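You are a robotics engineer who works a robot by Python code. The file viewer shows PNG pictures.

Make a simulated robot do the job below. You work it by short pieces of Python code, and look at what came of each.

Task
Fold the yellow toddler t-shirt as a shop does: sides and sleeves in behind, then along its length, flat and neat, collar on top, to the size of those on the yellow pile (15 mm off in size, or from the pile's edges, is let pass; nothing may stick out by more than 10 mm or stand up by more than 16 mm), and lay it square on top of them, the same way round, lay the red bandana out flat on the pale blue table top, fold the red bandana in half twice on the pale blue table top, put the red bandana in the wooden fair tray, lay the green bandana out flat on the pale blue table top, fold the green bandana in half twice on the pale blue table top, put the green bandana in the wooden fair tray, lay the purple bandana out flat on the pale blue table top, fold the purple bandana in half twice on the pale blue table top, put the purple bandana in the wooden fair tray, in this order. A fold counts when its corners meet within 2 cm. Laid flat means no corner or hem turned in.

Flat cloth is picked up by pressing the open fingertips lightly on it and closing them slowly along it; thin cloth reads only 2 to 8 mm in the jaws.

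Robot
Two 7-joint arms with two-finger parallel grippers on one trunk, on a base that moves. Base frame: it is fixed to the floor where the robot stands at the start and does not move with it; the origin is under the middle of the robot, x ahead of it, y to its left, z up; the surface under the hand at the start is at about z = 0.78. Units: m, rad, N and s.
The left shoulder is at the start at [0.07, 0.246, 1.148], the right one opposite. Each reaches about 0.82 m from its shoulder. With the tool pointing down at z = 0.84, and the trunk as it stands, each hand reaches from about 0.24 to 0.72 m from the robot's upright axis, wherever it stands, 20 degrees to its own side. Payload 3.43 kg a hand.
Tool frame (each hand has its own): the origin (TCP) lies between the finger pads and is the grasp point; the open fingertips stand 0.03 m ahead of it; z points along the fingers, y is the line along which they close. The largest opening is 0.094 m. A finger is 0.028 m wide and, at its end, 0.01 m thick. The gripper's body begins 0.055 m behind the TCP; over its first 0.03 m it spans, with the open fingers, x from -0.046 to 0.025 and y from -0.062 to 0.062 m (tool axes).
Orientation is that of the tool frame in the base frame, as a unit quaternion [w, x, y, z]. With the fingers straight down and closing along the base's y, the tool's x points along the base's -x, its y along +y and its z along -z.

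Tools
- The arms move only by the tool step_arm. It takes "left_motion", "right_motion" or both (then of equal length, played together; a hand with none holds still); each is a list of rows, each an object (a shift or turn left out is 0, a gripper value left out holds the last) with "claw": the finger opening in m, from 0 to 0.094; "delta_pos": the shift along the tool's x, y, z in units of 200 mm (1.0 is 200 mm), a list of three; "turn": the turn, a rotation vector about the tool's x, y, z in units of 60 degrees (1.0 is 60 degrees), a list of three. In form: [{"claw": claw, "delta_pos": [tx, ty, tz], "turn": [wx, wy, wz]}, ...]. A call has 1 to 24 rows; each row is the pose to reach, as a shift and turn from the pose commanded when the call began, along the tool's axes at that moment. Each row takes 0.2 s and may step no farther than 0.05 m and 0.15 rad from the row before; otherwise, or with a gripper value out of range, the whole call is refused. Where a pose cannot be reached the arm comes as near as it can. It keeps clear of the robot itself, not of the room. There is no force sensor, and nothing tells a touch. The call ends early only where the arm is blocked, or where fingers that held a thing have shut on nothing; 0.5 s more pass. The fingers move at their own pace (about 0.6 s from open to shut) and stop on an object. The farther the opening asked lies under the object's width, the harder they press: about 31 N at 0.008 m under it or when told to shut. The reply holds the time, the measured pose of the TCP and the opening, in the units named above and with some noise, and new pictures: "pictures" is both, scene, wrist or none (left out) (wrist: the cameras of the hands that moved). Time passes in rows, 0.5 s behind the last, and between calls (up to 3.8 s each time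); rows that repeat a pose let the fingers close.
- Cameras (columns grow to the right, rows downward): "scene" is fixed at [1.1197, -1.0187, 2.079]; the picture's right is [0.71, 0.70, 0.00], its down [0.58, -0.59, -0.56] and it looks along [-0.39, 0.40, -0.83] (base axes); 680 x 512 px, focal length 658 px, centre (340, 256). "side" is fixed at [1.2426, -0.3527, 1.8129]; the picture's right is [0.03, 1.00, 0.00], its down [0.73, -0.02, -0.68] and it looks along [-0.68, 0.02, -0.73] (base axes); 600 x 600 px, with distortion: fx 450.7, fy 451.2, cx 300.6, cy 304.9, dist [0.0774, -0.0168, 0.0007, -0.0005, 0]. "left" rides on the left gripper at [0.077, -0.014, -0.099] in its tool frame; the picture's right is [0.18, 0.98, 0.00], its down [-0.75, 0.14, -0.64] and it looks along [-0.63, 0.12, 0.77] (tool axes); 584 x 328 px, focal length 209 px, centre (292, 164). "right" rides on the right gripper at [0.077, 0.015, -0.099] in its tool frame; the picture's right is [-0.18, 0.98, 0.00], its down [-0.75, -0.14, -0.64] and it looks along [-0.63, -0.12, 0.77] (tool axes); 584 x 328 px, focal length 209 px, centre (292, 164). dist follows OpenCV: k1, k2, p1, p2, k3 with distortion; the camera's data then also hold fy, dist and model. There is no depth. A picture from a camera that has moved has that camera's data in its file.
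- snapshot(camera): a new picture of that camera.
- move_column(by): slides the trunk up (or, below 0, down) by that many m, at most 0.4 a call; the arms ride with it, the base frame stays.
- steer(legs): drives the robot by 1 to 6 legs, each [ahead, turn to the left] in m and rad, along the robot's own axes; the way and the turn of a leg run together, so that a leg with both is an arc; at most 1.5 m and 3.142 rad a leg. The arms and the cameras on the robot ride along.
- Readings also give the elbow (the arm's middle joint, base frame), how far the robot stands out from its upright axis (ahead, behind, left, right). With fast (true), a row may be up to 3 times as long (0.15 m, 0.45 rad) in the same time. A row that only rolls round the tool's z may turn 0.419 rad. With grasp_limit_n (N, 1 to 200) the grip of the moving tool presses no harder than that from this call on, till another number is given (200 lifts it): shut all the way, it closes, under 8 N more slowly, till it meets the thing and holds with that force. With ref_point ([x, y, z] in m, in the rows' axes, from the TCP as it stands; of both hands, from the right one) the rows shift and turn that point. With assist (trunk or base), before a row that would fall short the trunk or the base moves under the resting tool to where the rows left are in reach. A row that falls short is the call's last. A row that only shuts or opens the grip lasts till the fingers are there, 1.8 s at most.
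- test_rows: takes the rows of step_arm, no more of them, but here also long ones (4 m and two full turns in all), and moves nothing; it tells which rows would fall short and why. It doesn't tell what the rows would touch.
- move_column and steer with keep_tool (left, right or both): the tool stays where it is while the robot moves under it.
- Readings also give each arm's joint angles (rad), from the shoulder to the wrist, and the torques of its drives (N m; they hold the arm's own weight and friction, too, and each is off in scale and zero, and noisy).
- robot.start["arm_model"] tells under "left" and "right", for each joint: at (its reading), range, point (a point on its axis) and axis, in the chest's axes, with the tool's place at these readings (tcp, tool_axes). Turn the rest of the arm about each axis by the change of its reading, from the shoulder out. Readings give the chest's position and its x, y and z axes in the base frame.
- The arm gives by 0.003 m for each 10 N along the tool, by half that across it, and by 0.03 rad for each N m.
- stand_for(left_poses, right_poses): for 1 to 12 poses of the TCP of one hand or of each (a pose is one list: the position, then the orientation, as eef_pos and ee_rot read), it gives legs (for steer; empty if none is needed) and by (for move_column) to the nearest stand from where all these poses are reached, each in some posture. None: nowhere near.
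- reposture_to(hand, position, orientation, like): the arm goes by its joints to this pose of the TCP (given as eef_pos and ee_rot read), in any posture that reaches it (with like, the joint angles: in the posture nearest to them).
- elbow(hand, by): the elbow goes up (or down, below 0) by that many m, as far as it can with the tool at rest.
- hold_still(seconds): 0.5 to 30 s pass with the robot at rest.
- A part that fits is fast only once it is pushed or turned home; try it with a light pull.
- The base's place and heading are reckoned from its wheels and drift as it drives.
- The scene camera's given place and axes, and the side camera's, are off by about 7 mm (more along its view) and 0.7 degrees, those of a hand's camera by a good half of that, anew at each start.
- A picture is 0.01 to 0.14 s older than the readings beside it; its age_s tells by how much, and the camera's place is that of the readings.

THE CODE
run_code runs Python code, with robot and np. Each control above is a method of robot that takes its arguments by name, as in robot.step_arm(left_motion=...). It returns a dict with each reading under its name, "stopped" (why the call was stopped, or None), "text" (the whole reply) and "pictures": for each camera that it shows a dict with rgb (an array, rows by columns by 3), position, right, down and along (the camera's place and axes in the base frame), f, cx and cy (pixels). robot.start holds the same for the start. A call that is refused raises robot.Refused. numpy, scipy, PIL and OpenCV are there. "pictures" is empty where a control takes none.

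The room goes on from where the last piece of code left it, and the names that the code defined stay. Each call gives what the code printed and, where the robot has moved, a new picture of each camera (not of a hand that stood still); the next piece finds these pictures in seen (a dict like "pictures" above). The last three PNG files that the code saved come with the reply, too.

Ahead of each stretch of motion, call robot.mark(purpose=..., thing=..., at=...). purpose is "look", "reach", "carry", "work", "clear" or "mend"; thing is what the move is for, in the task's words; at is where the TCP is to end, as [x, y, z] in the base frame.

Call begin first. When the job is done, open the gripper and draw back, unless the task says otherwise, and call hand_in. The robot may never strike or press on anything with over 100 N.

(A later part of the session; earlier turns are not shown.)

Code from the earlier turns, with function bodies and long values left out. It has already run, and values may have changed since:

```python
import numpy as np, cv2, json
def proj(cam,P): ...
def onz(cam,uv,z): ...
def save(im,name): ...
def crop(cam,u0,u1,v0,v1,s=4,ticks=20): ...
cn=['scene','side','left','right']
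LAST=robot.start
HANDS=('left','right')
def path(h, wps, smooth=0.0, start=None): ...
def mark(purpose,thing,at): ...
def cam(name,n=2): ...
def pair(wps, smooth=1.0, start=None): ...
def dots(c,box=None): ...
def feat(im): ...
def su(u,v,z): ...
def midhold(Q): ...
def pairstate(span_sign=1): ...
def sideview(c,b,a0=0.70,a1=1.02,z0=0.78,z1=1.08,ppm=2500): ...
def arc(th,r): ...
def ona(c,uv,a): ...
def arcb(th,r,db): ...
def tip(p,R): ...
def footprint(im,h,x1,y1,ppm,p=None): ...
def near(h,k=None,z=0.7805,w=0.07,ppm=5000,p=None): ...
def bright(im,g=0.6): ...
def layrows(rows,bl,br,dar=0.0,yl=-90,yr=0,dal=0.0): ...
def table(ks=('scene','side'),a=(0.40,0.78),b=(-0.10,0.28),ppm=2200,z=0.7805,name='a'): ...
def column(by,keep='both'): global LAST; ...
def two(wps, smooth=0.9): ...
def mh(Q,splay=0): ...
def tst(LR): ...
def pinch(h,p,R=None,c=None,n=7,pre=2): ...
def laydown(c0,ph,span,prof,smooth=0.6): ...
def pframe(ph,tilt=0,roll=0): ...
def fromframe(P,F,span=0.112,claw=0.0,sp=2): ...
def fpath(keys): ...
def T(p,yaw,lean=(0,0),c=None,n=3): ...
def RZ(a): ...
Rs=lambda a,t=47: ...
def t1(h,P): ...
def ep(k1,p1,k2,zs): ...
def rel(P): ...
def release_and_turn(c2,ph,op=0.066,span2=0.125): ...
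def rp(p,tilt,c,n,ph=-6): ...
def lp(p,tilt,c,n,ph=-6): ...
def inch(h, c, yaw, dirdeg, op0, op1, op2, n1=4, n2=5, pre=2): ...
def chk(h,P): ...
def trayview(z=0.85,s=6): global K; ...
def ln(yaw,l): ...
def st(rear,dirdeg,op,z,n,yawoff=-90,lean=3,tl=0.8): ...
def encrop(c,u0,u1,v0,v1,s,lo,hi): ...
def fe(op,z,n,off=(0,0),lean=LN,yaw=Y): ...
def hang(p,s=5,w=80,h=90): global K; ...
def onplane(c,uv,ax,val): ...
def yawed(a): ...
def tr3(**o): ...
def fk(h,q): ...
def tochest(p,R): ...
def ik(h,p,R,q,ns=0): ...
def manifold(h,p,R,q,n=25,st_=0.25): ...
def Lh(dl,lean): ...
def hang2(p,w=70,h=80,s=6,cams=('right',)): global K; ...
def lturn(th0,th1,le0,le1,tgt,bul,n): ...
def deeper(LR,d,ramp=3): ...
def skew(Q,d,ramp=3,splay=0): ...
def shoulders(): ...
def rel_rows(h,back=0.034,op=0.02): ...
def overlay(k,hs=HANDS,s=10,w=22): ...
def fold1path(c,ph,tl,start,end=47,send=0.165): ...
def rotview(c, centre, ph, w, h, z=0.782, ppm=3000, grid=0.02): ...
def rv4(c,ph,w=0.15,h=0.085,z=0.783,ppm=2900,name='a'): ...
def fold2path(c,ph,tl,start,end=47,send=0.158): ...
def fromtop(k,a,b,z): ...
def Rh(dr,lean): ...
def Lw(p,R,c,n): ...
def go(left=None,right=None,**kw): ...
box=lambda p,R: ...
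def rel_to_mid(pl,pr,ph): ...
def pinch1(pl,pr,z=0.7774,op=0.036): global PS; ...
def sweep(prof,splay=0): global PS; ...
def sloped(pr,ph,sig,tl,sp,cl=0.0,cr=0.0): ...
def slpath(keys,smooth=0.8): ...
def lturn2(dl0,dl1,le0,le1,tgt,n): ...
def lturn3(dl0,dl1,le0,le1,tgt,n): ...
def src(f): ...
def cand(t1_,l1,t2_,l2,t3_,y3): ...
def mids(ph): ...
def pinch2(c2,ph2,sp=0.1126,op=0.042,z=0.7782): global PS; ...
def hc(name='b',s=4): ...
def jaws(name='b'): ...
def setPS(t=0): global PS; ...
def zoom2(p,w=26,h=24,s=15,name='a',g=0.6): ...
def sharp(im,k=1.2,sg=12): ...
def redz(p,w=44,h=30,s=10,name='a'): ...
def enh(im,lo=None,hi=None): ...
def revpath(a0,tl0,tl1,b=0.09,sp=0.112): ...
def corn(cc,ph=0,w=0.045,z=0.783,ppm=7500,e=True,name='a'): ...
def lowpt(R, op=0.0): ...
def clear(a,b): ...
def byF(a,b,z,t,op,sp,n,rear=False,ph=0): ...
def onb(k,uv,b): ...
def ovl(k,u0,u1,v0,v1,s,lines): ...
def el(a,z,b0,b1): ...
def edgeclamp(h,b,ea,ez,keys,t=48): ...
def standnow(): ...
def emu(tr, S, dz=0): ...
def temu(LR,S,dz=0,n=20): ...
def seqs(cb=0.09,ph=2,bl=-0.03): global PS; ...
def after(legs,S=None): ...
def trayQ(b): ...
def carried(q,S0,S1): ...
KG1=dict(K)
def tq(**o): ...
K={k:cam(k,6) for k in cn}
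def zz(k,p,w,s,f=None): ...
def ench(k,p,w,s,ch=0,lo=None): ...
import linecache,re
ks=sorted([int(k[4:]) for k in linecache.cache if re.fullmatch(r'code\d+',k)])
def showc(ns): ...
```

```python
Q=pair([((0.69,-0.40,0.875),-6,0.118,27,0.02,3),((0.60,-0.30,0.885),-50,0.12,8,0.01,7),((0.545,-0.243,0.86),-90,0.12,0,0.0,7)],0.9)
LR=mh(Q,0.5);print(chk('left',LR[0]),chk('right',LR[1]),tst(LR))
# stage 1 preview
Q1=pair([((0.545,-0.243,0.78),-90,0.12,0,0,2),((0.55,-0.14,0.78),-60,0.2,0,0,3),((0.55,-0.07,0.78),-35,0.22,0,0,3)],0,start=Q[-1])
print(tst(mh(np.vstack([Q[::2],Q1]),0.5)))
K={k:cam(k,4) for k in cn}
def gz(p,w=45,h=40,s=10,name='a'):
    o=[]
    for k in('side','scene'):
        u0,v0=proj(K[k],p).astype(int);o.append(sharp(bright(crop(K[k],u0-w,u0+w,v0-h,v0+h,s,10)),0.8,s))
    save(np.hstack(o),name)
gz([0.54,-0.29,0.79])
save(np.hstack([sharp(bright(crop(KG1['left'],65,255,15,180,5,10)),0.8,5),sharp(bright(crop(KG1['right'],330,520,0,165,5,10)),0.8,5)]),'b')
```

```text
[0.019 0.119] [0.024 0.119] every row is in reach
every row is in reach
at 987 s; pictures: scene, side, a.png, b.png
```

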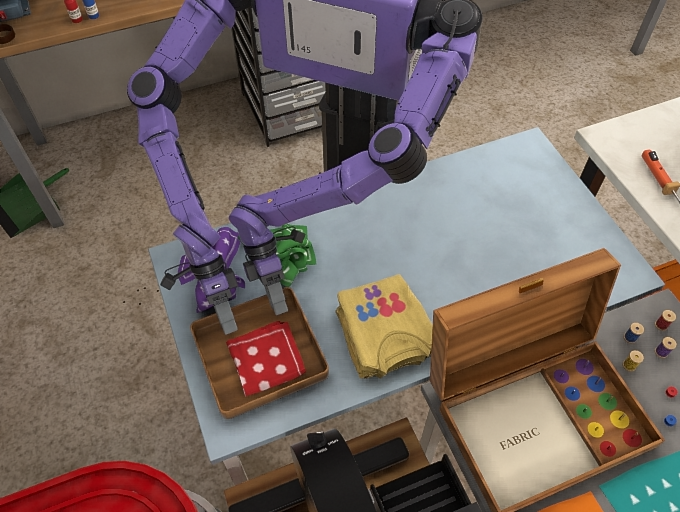

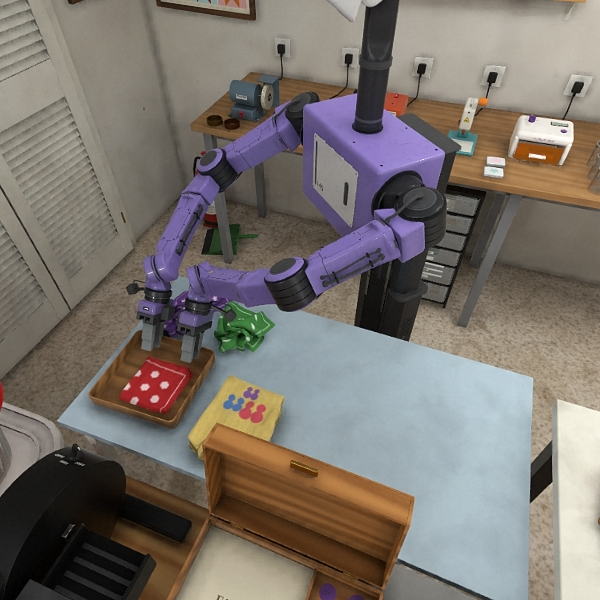

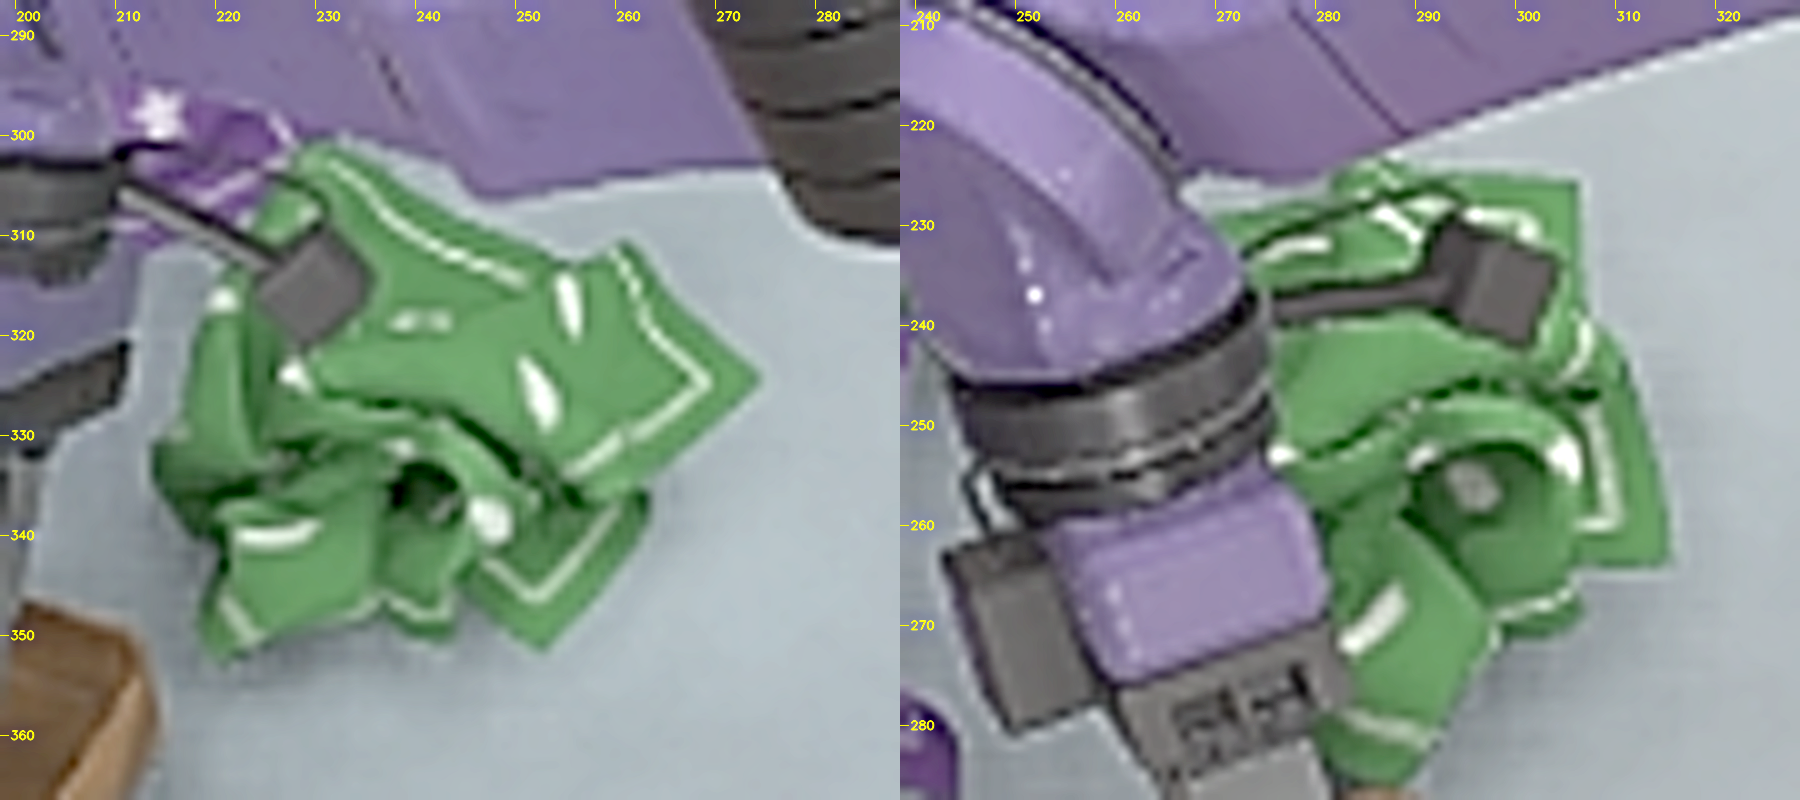

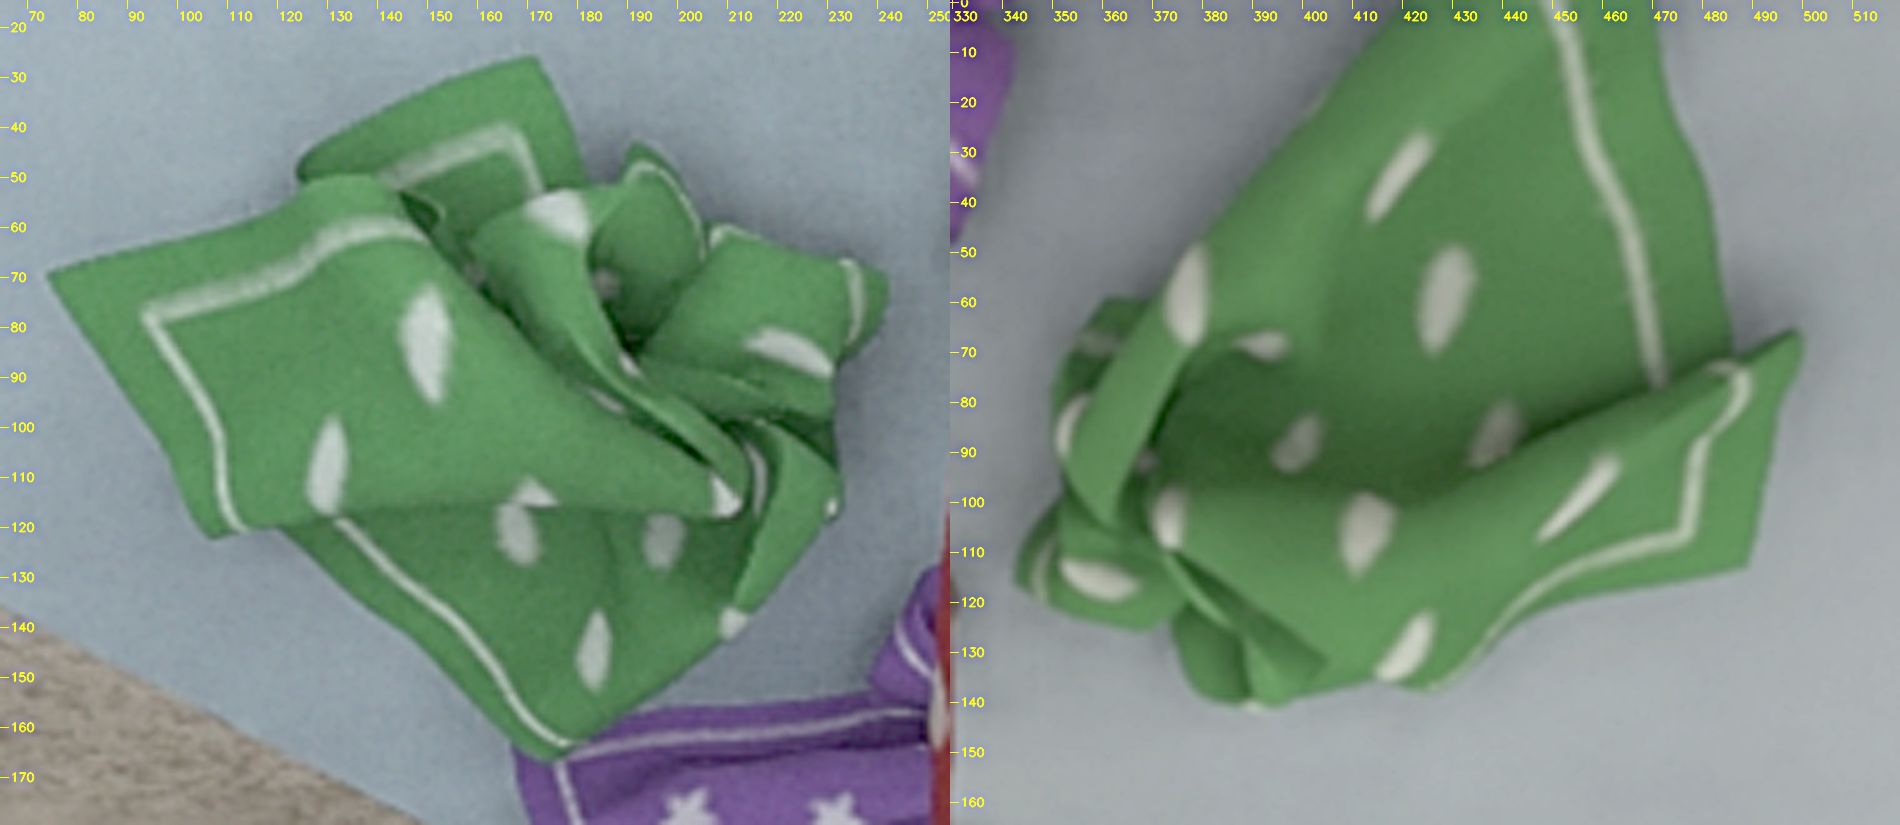

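```python
Q=pair([((0.69,-0.40,0.875),-6,0.118,27,0.02,3),((0.60,-0.30,0.885),-50,0.12,8,0.008,7),((0.545,-0.24,0.845),-90,0.112,0,0.0,7)],0.9)
LR=mh(Q,0.5);mark('reach','green bandana',(0.50,-0.243,0.81));go(*LR);PS=Q[-1].copy()
K={k:cam(k,4) for k in cn}
save(np.hstack([sharp(bright(crop(K[h],130,454,20,220,3,10)),0.6,3) for h in HANDS]),'b')
table(ks=('left','right','side'),a=(0.44,0.66),b=(-0.36,-0.18),ppm=3400,name='a')
```

```text
left at [ 0.6014 -0.2385  0.8746] off mm [ 0.1  1.5 -0.4] rot [ 0.003 -0.002 -0.007] grip 0.0 q [ 1.36  0.5   1.22  1.86 -1.48 -1.42 -0.55]
right at [ 0.4883 -0.2379  0.8725] off mm [-0.4  2.1 -2.5] rot [-0.004 -0.002 -0.   ] grip 0.0 q [ 1.02  0.47  1.44  2.02 -1.65 -1.76  1.42]
at 991 s; pictures: scene, right, left, side, b.png, a.png
```

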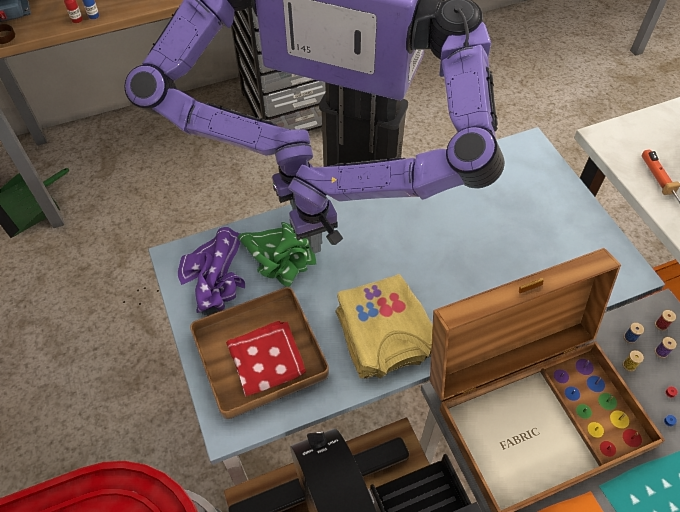

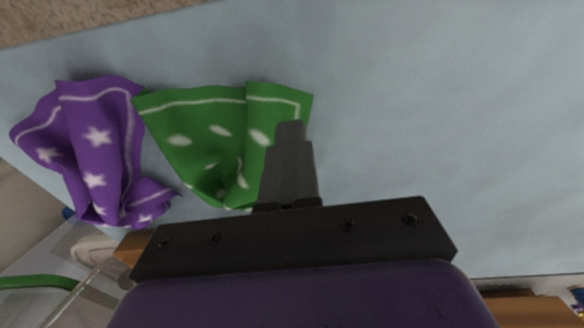

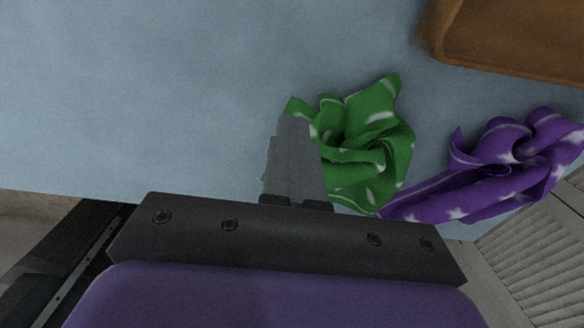

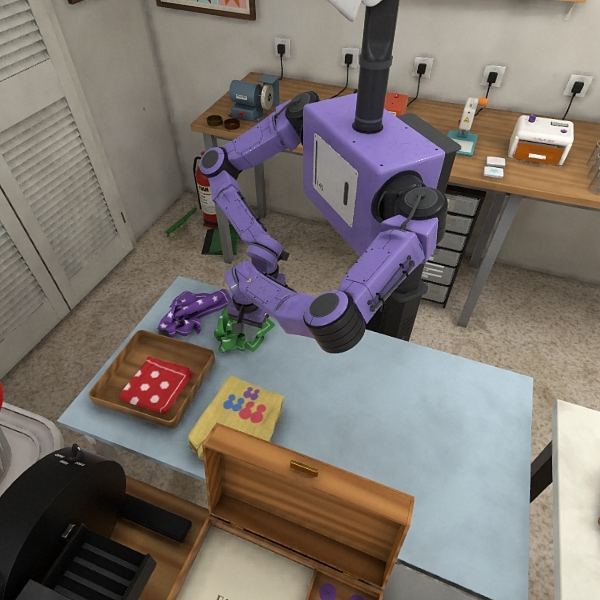

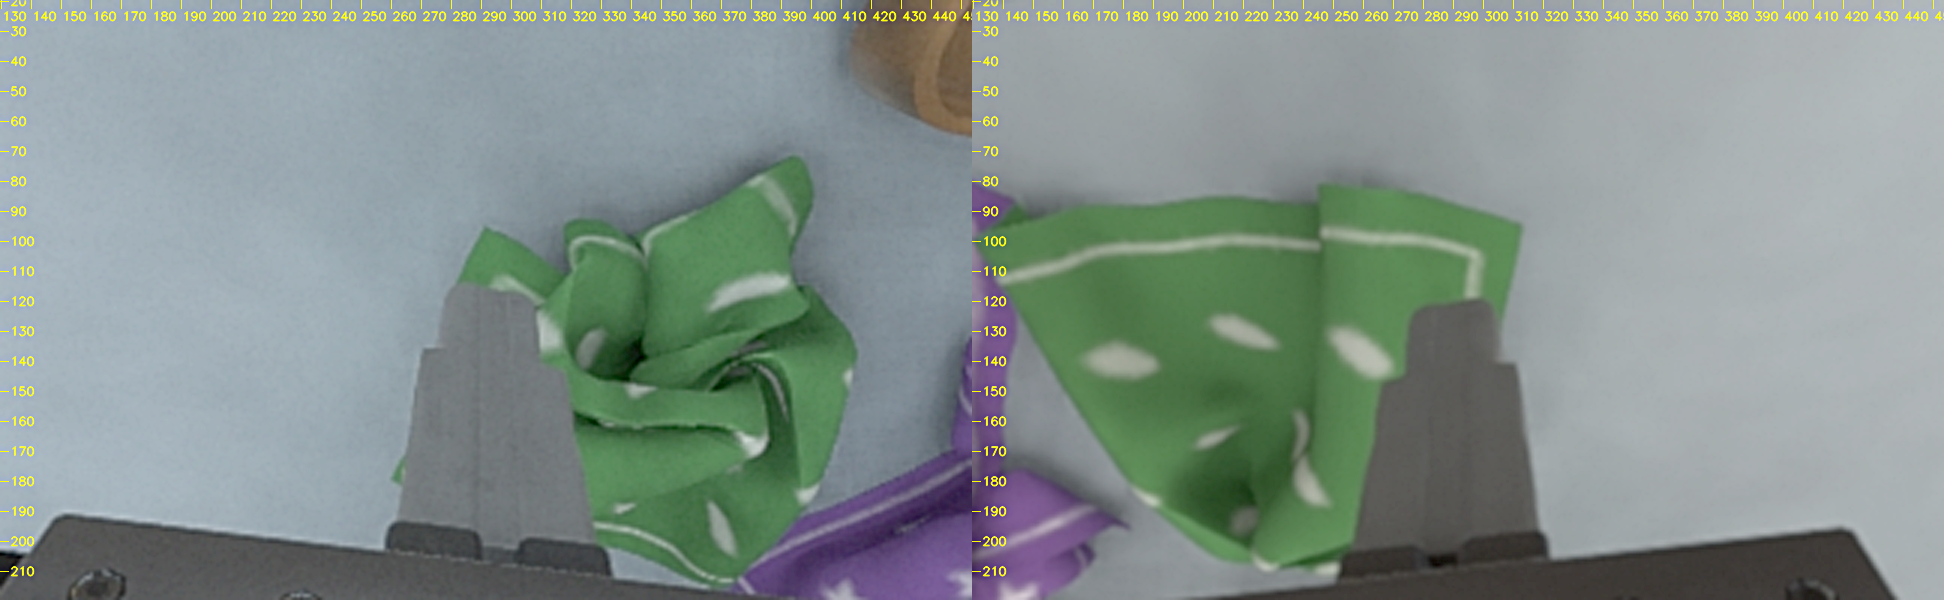

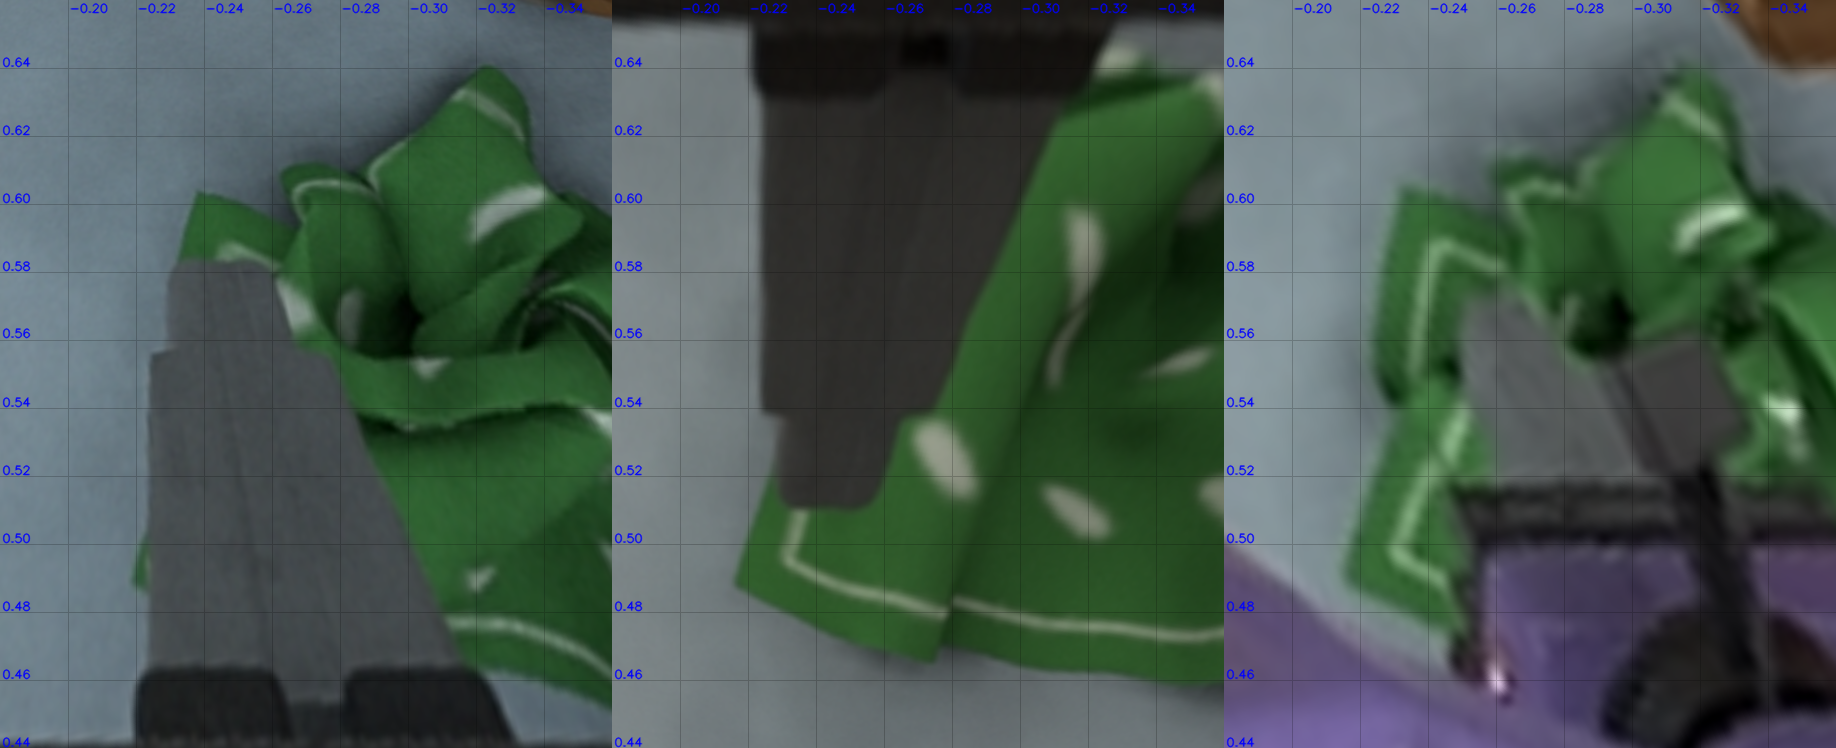

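```python
Lp=path('left',[T((0.588,-0.243,0.80),-186,(0,0),0.0,3),T((0.586,-0.2455,0.7795),-186,(0,0),0.0,3),(None,None,None,1),T((0.612,-0.215,0.7795),-180,(0,0),0.0,5)],0)
Rp=path('right',[T((0.478,-0.236,0.84),0,(0,0),0.0,3),T((0.478,-0.236,0.83),0,(0,0),0.0,4),T((0.496,-0.234,0.808),-8,(0,0),0.0,5)],0)
print([clear(a,b) for a,b in zip(Lp,Rp)])
mark('work','green bandana',Lp[-1][0]);go(Lp,Rp)
def tq_(): print({h:np.round(LAST[h+'_joint torques'],1) for h in HANDS if h+'_joint torques' in LAST})
K={k:cam(k,3) for k in cn}
save(np.hstack([sharp(bright(crop(K[h],130,454,20,220,3,10)),0.6,3) for h in HANDS]),'b')
table(ks=('left','right','scene'),a=(0.44,0.66),b=(-0.36,-0.18),ppm=3400,name='a')
```

```text
[0.018, 0.015, 0.016, 0.018, 0.022, 0.025, 0.023, 0.022, 0.023, 0.02, 0.017, 0.017]
left at [ 0.6116 -0.2141  0.8111] off mm [-0.4  0.9  1.6] rot [-0.004 -0.003 -0.007] grip 0.0 q [ 1.23  0.53  1.17  1.79 -1.66 -1.3  -0.61]
right at [ 0.4953 -0.2318  0.835 ] off mm [-0.7  2.2 -3. ] rot [-0.002 -0.     0.001] grip 0.0 q [ 0.95  0.42  1.42  1.9  -1.73 -1.7   1.5 ]
at 994 s; pictures: scene, right, left, side, b.png, a.png
```

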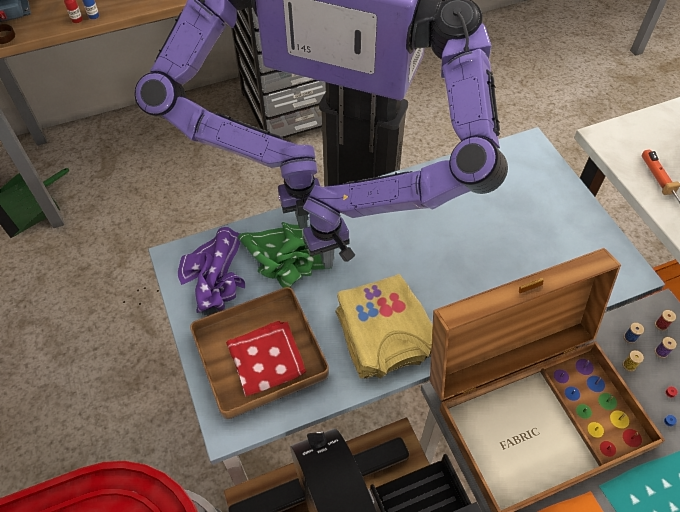

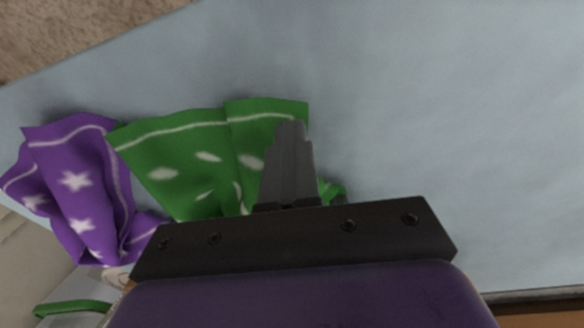

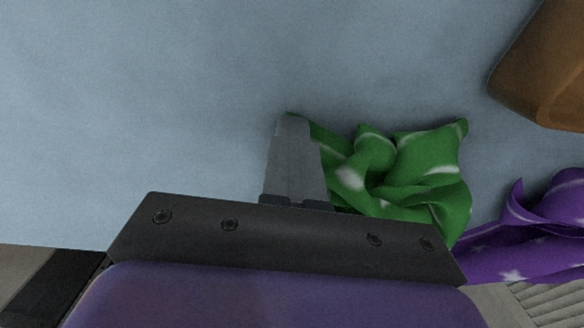

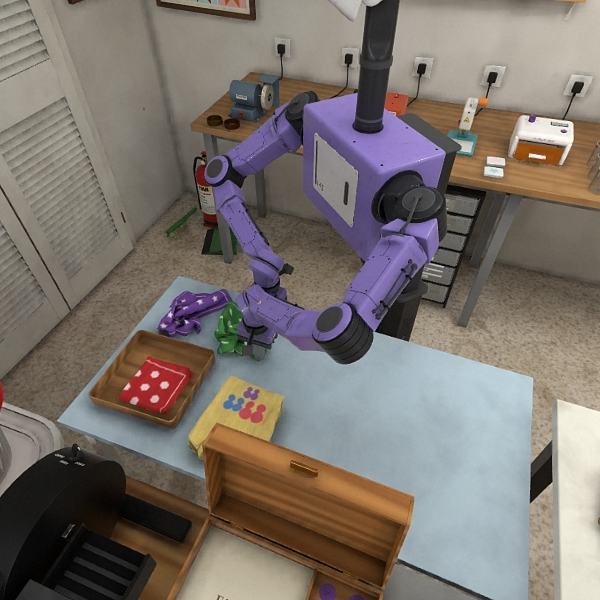

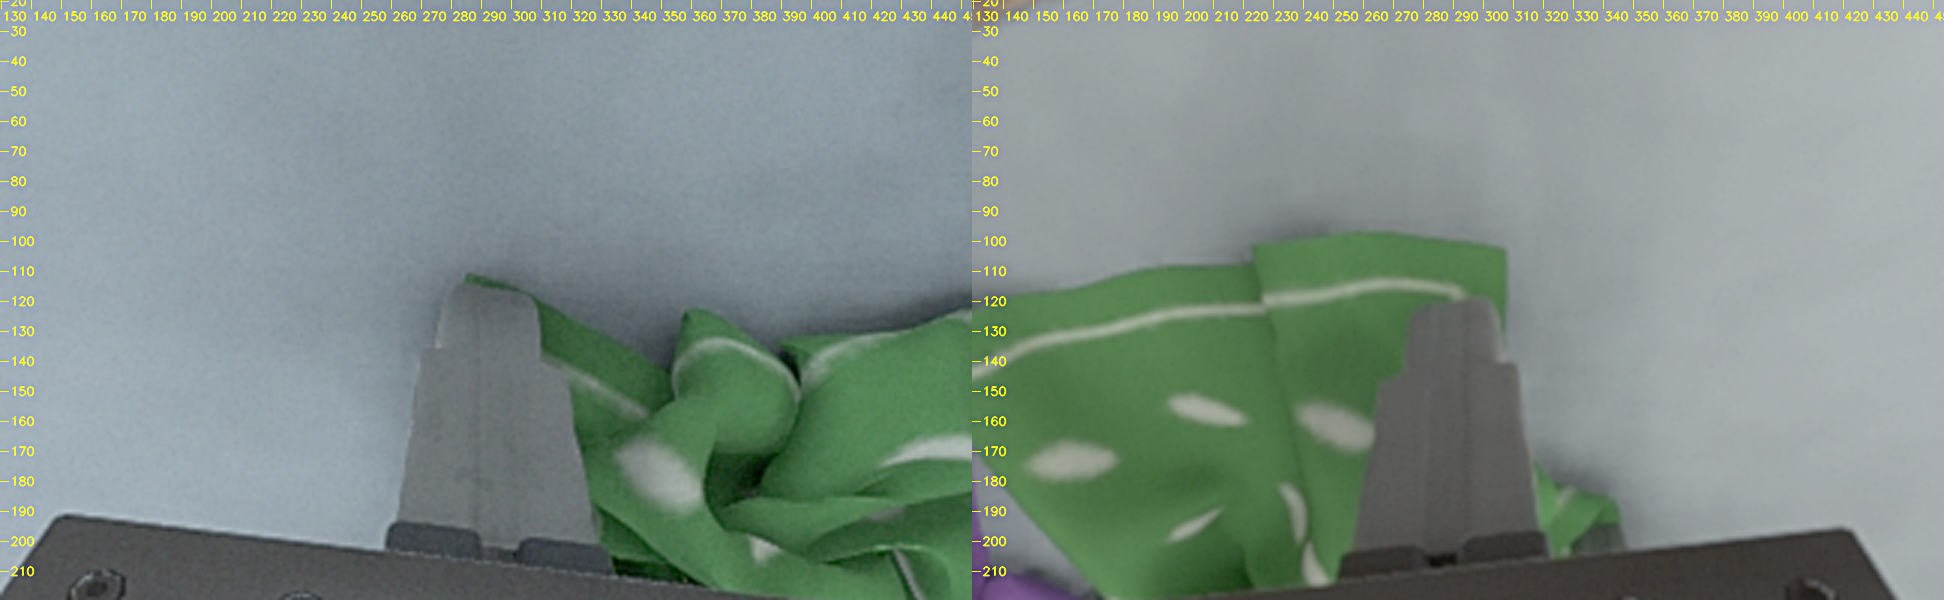

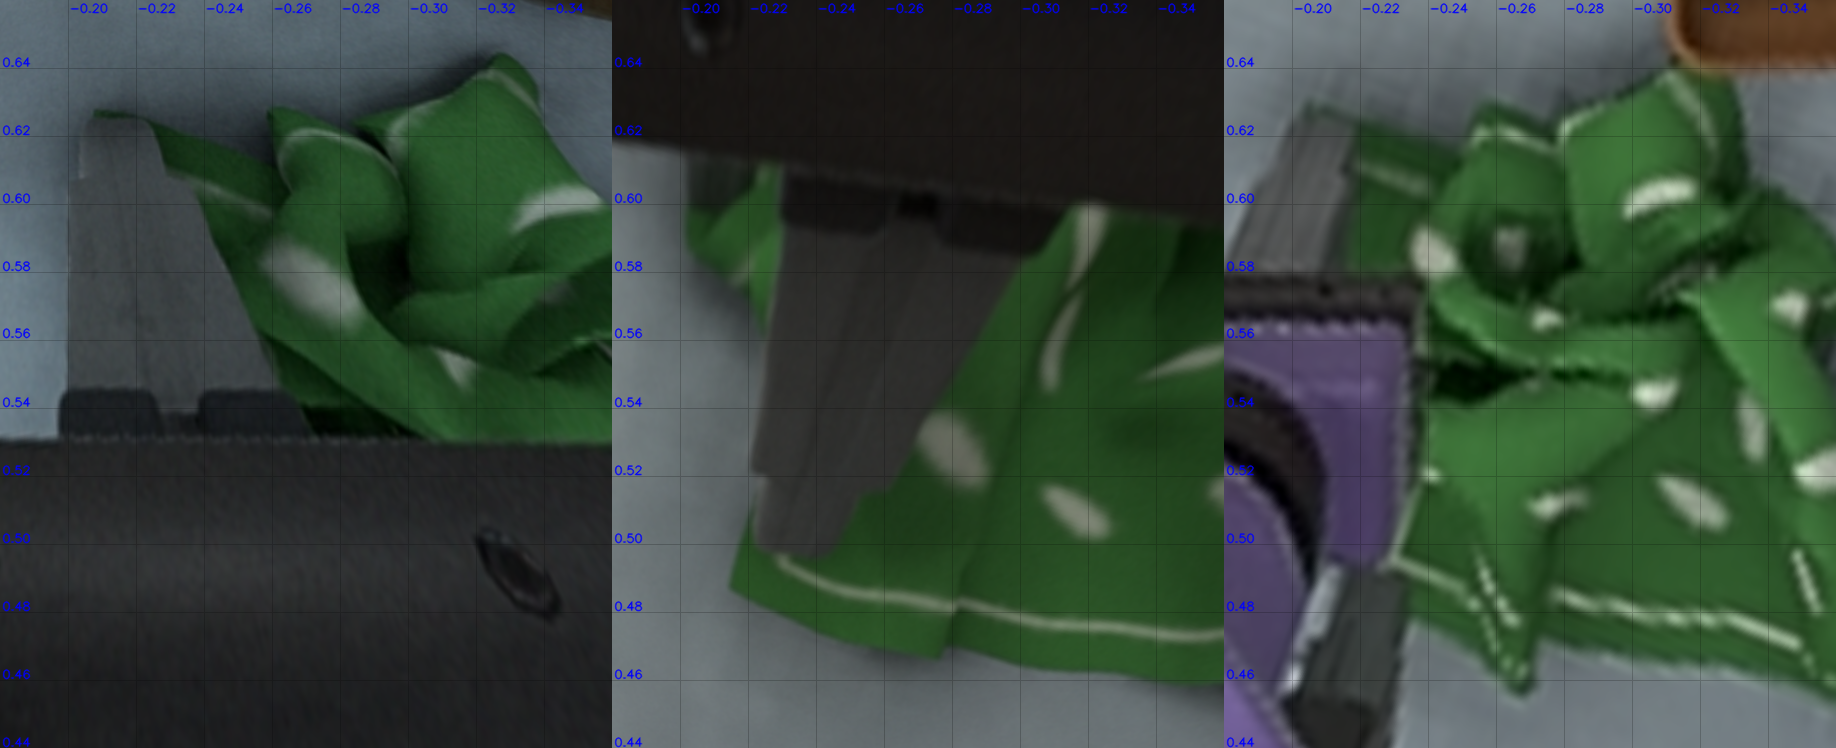

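```python
Lp=path('left',[(None,None,None,5),T((0.622,-0.15,0.7795),-157,(0,0),0.0,6),T((0.605,-0.062,0.7795),-130,(0,0),0.0,8)],0)
Rp=path('right',[T((0.499,-0.236,0.792),-13,(0,0),0.0,2),T((0.499,-0.236,0.7795),-13,(0,0),0.0,2),(None,None,None,1),T((0.482,-0.222,0.7795),20,(0,0),0.0,6),T((0.467,-0.205,0.7795),47,(0,0),0.0,8)],0)
print(min(clear(a,b) for a,b in zip(Lp,Rp)),tst((Lp,Rp)))
go(Lp,Rp)
K={k:cam(k,3) for k in cn}
save(np.hstack([sharp(bright(crop(K[h],130,554,20,220,2,10)),0.6,3) for h in HANDS]),'b')
table(ks=('left','side','scene'),a=(0.40,0.72),b=(-0.36,0.0),ppm=1700,name='a')
```

```text
0.012 every row is in reach
left at [ 0.606  -0.0612  0.8112] off mm [1.  0.8 1.7] rot [ 0.002 -0.003 -0.008] grip 0.0 q [ 1.15  1.    1.07  2.21 -1.98 -1.29  0.3 ]
right at [ 0.4679 -0.2034  0.8104] off mm [0.9 1.6 0.9] rot [-0.004 -0.005  0.001] grip 0.0 q [ 0.97  0.38  1.28  1.93 -1.82 -1.6   0.63]
at 998 s; pictures: scene, right, left, side, b.png, a.png
```

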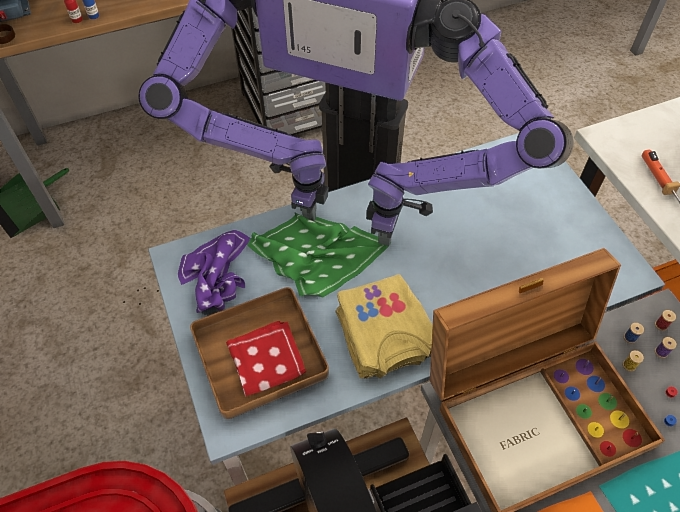

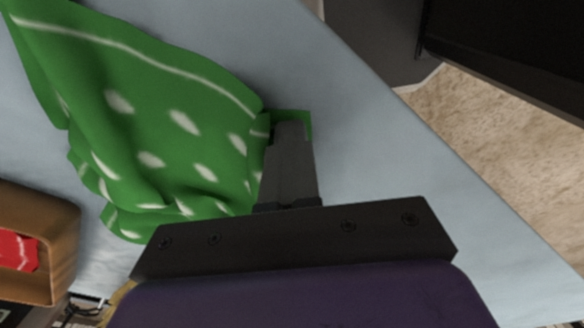

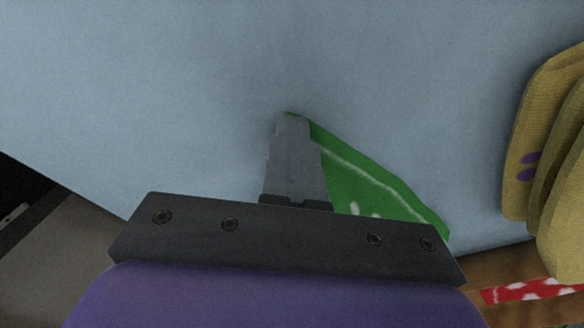

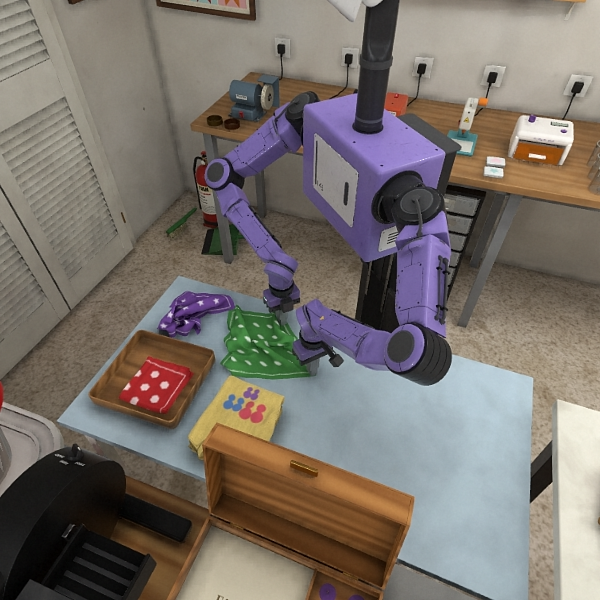

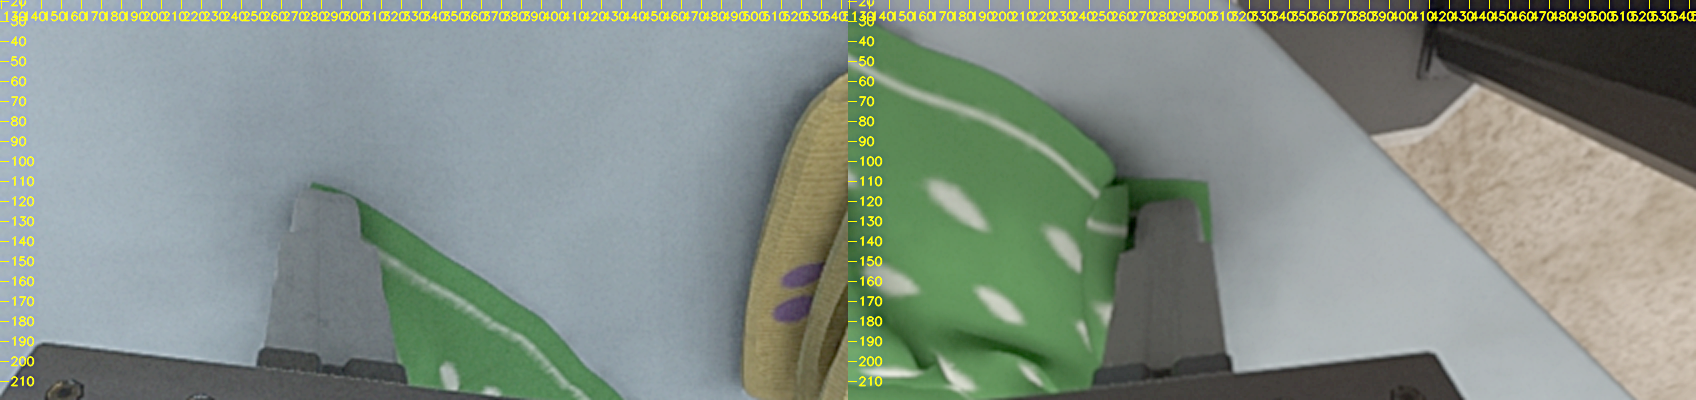

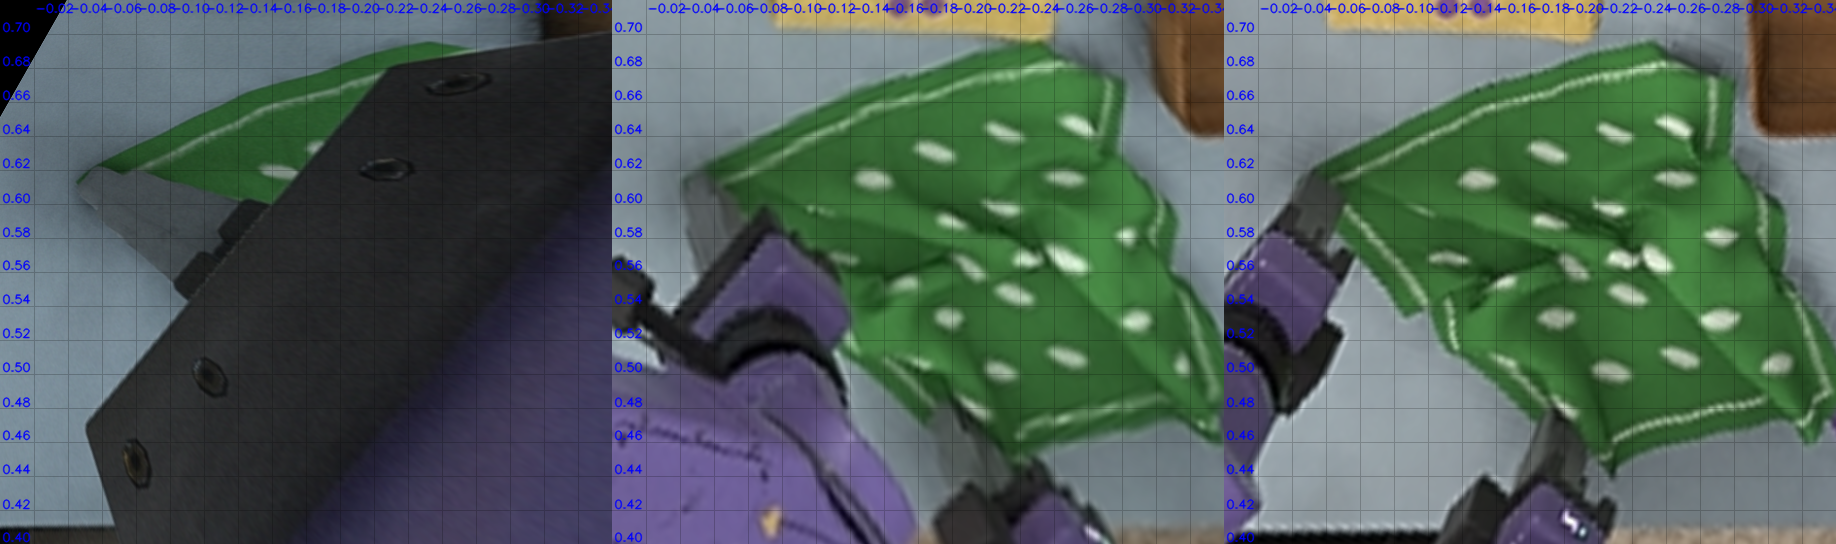

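```python
K={k:cam(k,5) for k in cn}
def genh(k,u0,u1,v0,v1,s,ch=1):
    c=dict(K[k]);r=c['rgb'].astype(float);g=r[...,ch];sub=g[max(v0,0):v1,max(u0,0):u1];l,h=np.percentile(sub,[1,98])
    c['rgb']=np.clip((r-l*0.7)/(h-l*0.7),0,1)**0.8*255;c['rgb']=c['rgb'].astype(np.uint8);return sharp(crop(c,u0,u1,v0,v1,s,10),0.8,s)
save(genh('right',190,330,70,215,7),'b')
gz([0.55,-0.22,0.785],w=62,h=48,s=7)
```

```text
at 998 s; pictures: b.png, a.png
```

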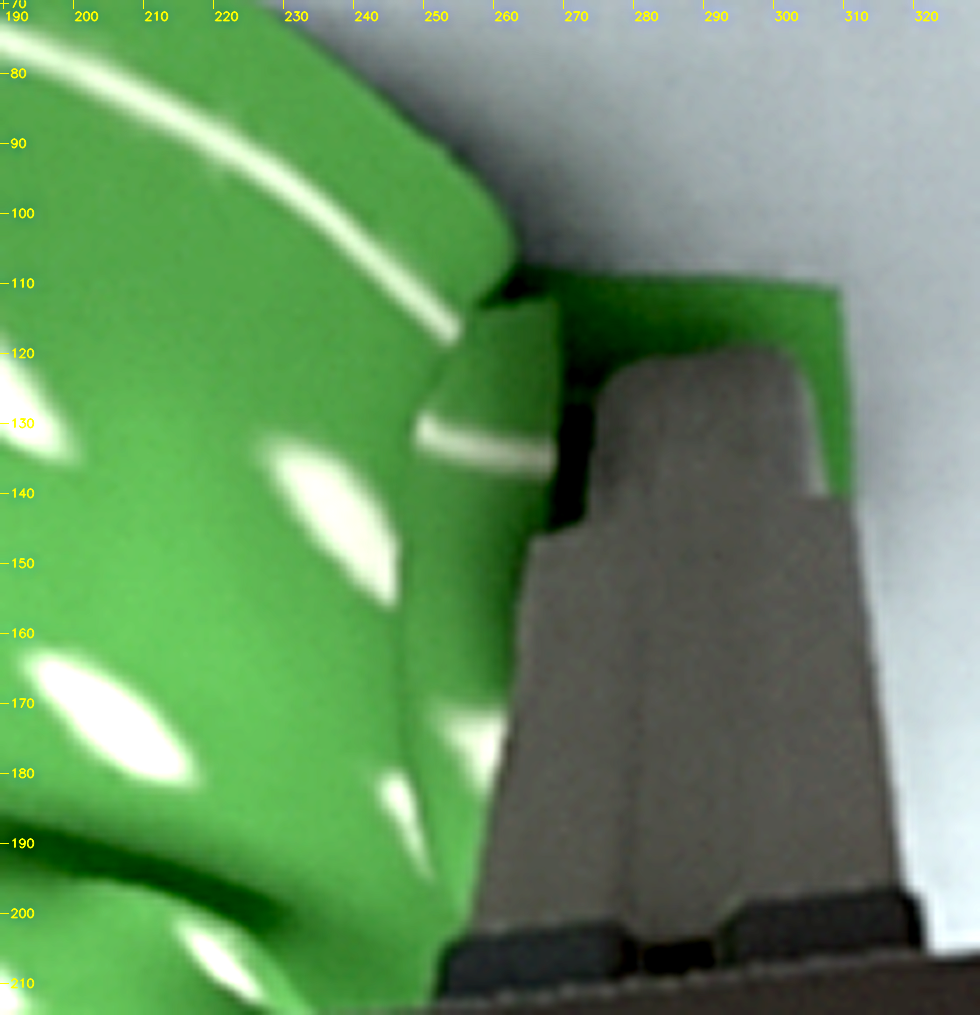

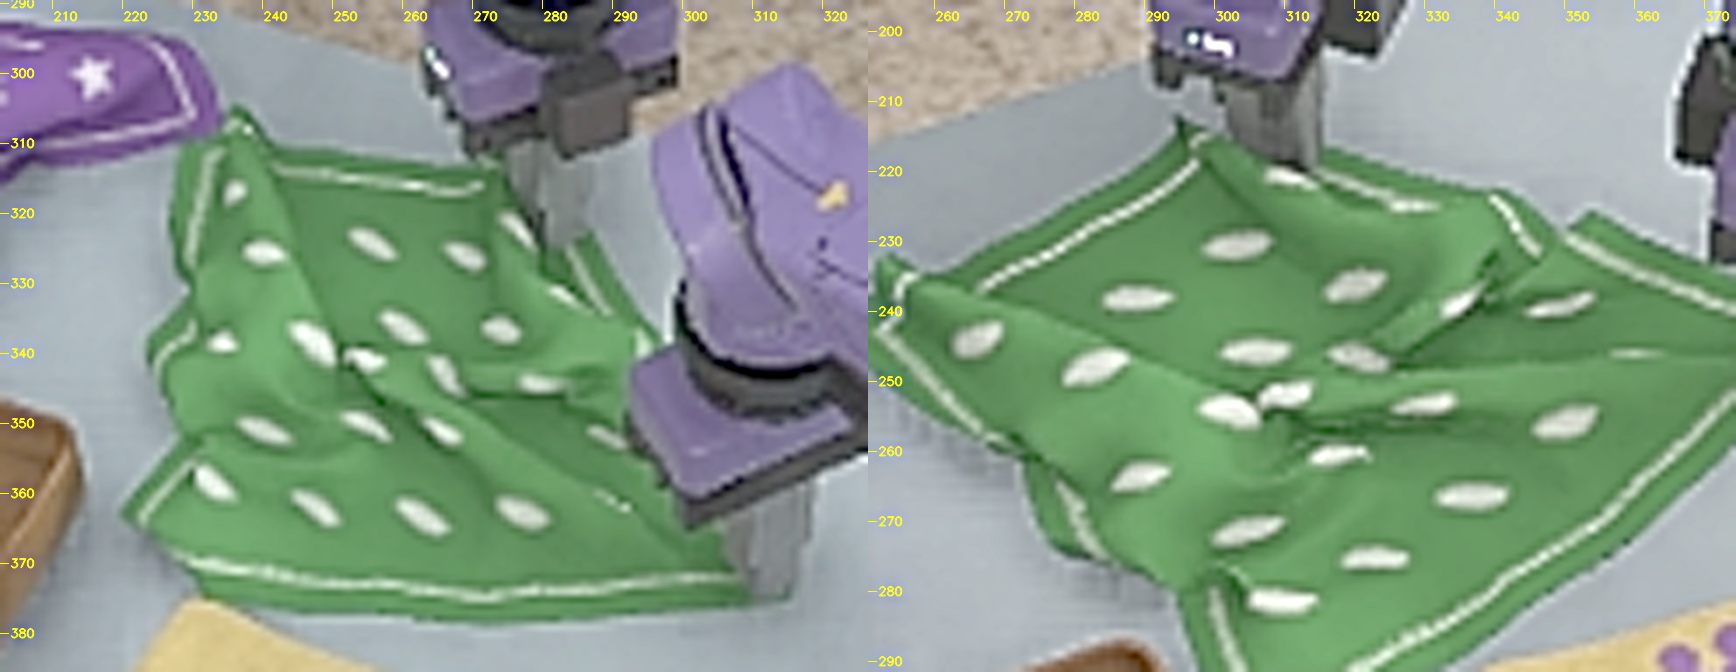

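```python
def seq_edge(bc=0.085,sp=0.245):
    Q=pair([((0.55,-0.10,0.78),-50,0.22,0,0,1),((0.46,0.03,0.78),-15,sp,0,0,2),((0.41,bc,0.78),0,sp,0,0,1),((0.39,bc,0.80),0,sp,0,0.04,1),((0.385,bc,0.775),0,sp,48,0.054,3),((0.40,bc,0.782),0,sp,48,0,1),((0.45,bc,0.865),0,sp,42,0,1),((0.58,bc,0.97),0,sp,36,0,2),((0.775,bc,1.065),0,sp,22,0,2)],0,start=[0.55,-0.1,0.81,-50,0.22,0,0])
    return mh(Q)
E=seq_edge()
for S in[(0.175,0.078,4),(0.175,0.078,-4),(0.16,0.06,0),(0.15,0.06,0)]:
    print(S,temu(E,S))
O=seqs(0.075,0,0.075)
for S in[(0.16,0.06,0)]:
    for k,v in O.items():
        if k in('flat','fold1'):print(S,k,temu(v,S))
```

```text
(0.175, 0.078, 4) right hand would fall short: row 11, 12, 13, 14 (row 11: the arm would meet the robot's body; short by 0.06 m and 0.052 rad; another posture of the arm reaches the last pose; with assist the robot looks for a place from which the rows are in reach)
(0.175, 0.078, -4) left hand would fall short: row 11, 12, 13, 14 (row 11: joint 4 at its end (1 is at the shoulder); short by 0.072 m and 0.052 rad; another posture of the arm reaches the last pose; with assist the robot looks for a place from which the rows are in reach)
(0.16, 0.06, 0) left hand would fall short: row 11, 12 (row 11: joint 4 at its end (1 is at the shoulder); short by 0.059 m and 0.052 rad; another posture of the arm reaches the last pose; with assist the robot looks for a place from which the rows are in reach)
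(0.15, 0.06, 0) left hand would fall short: row 11 (row 11: joint 4 at its end (1 is at the shoulder); short by 0.021 m and 0.017 rad; another posture of the arm reaches the last pose; with assist the robot looks for a place from which the rows are in reach)
(0.16, 0.06, 0) flat every row is in reach
(0.16, 0.06, 0) fold1 every row is in reach
at 998 s; pictures: scene, side
```

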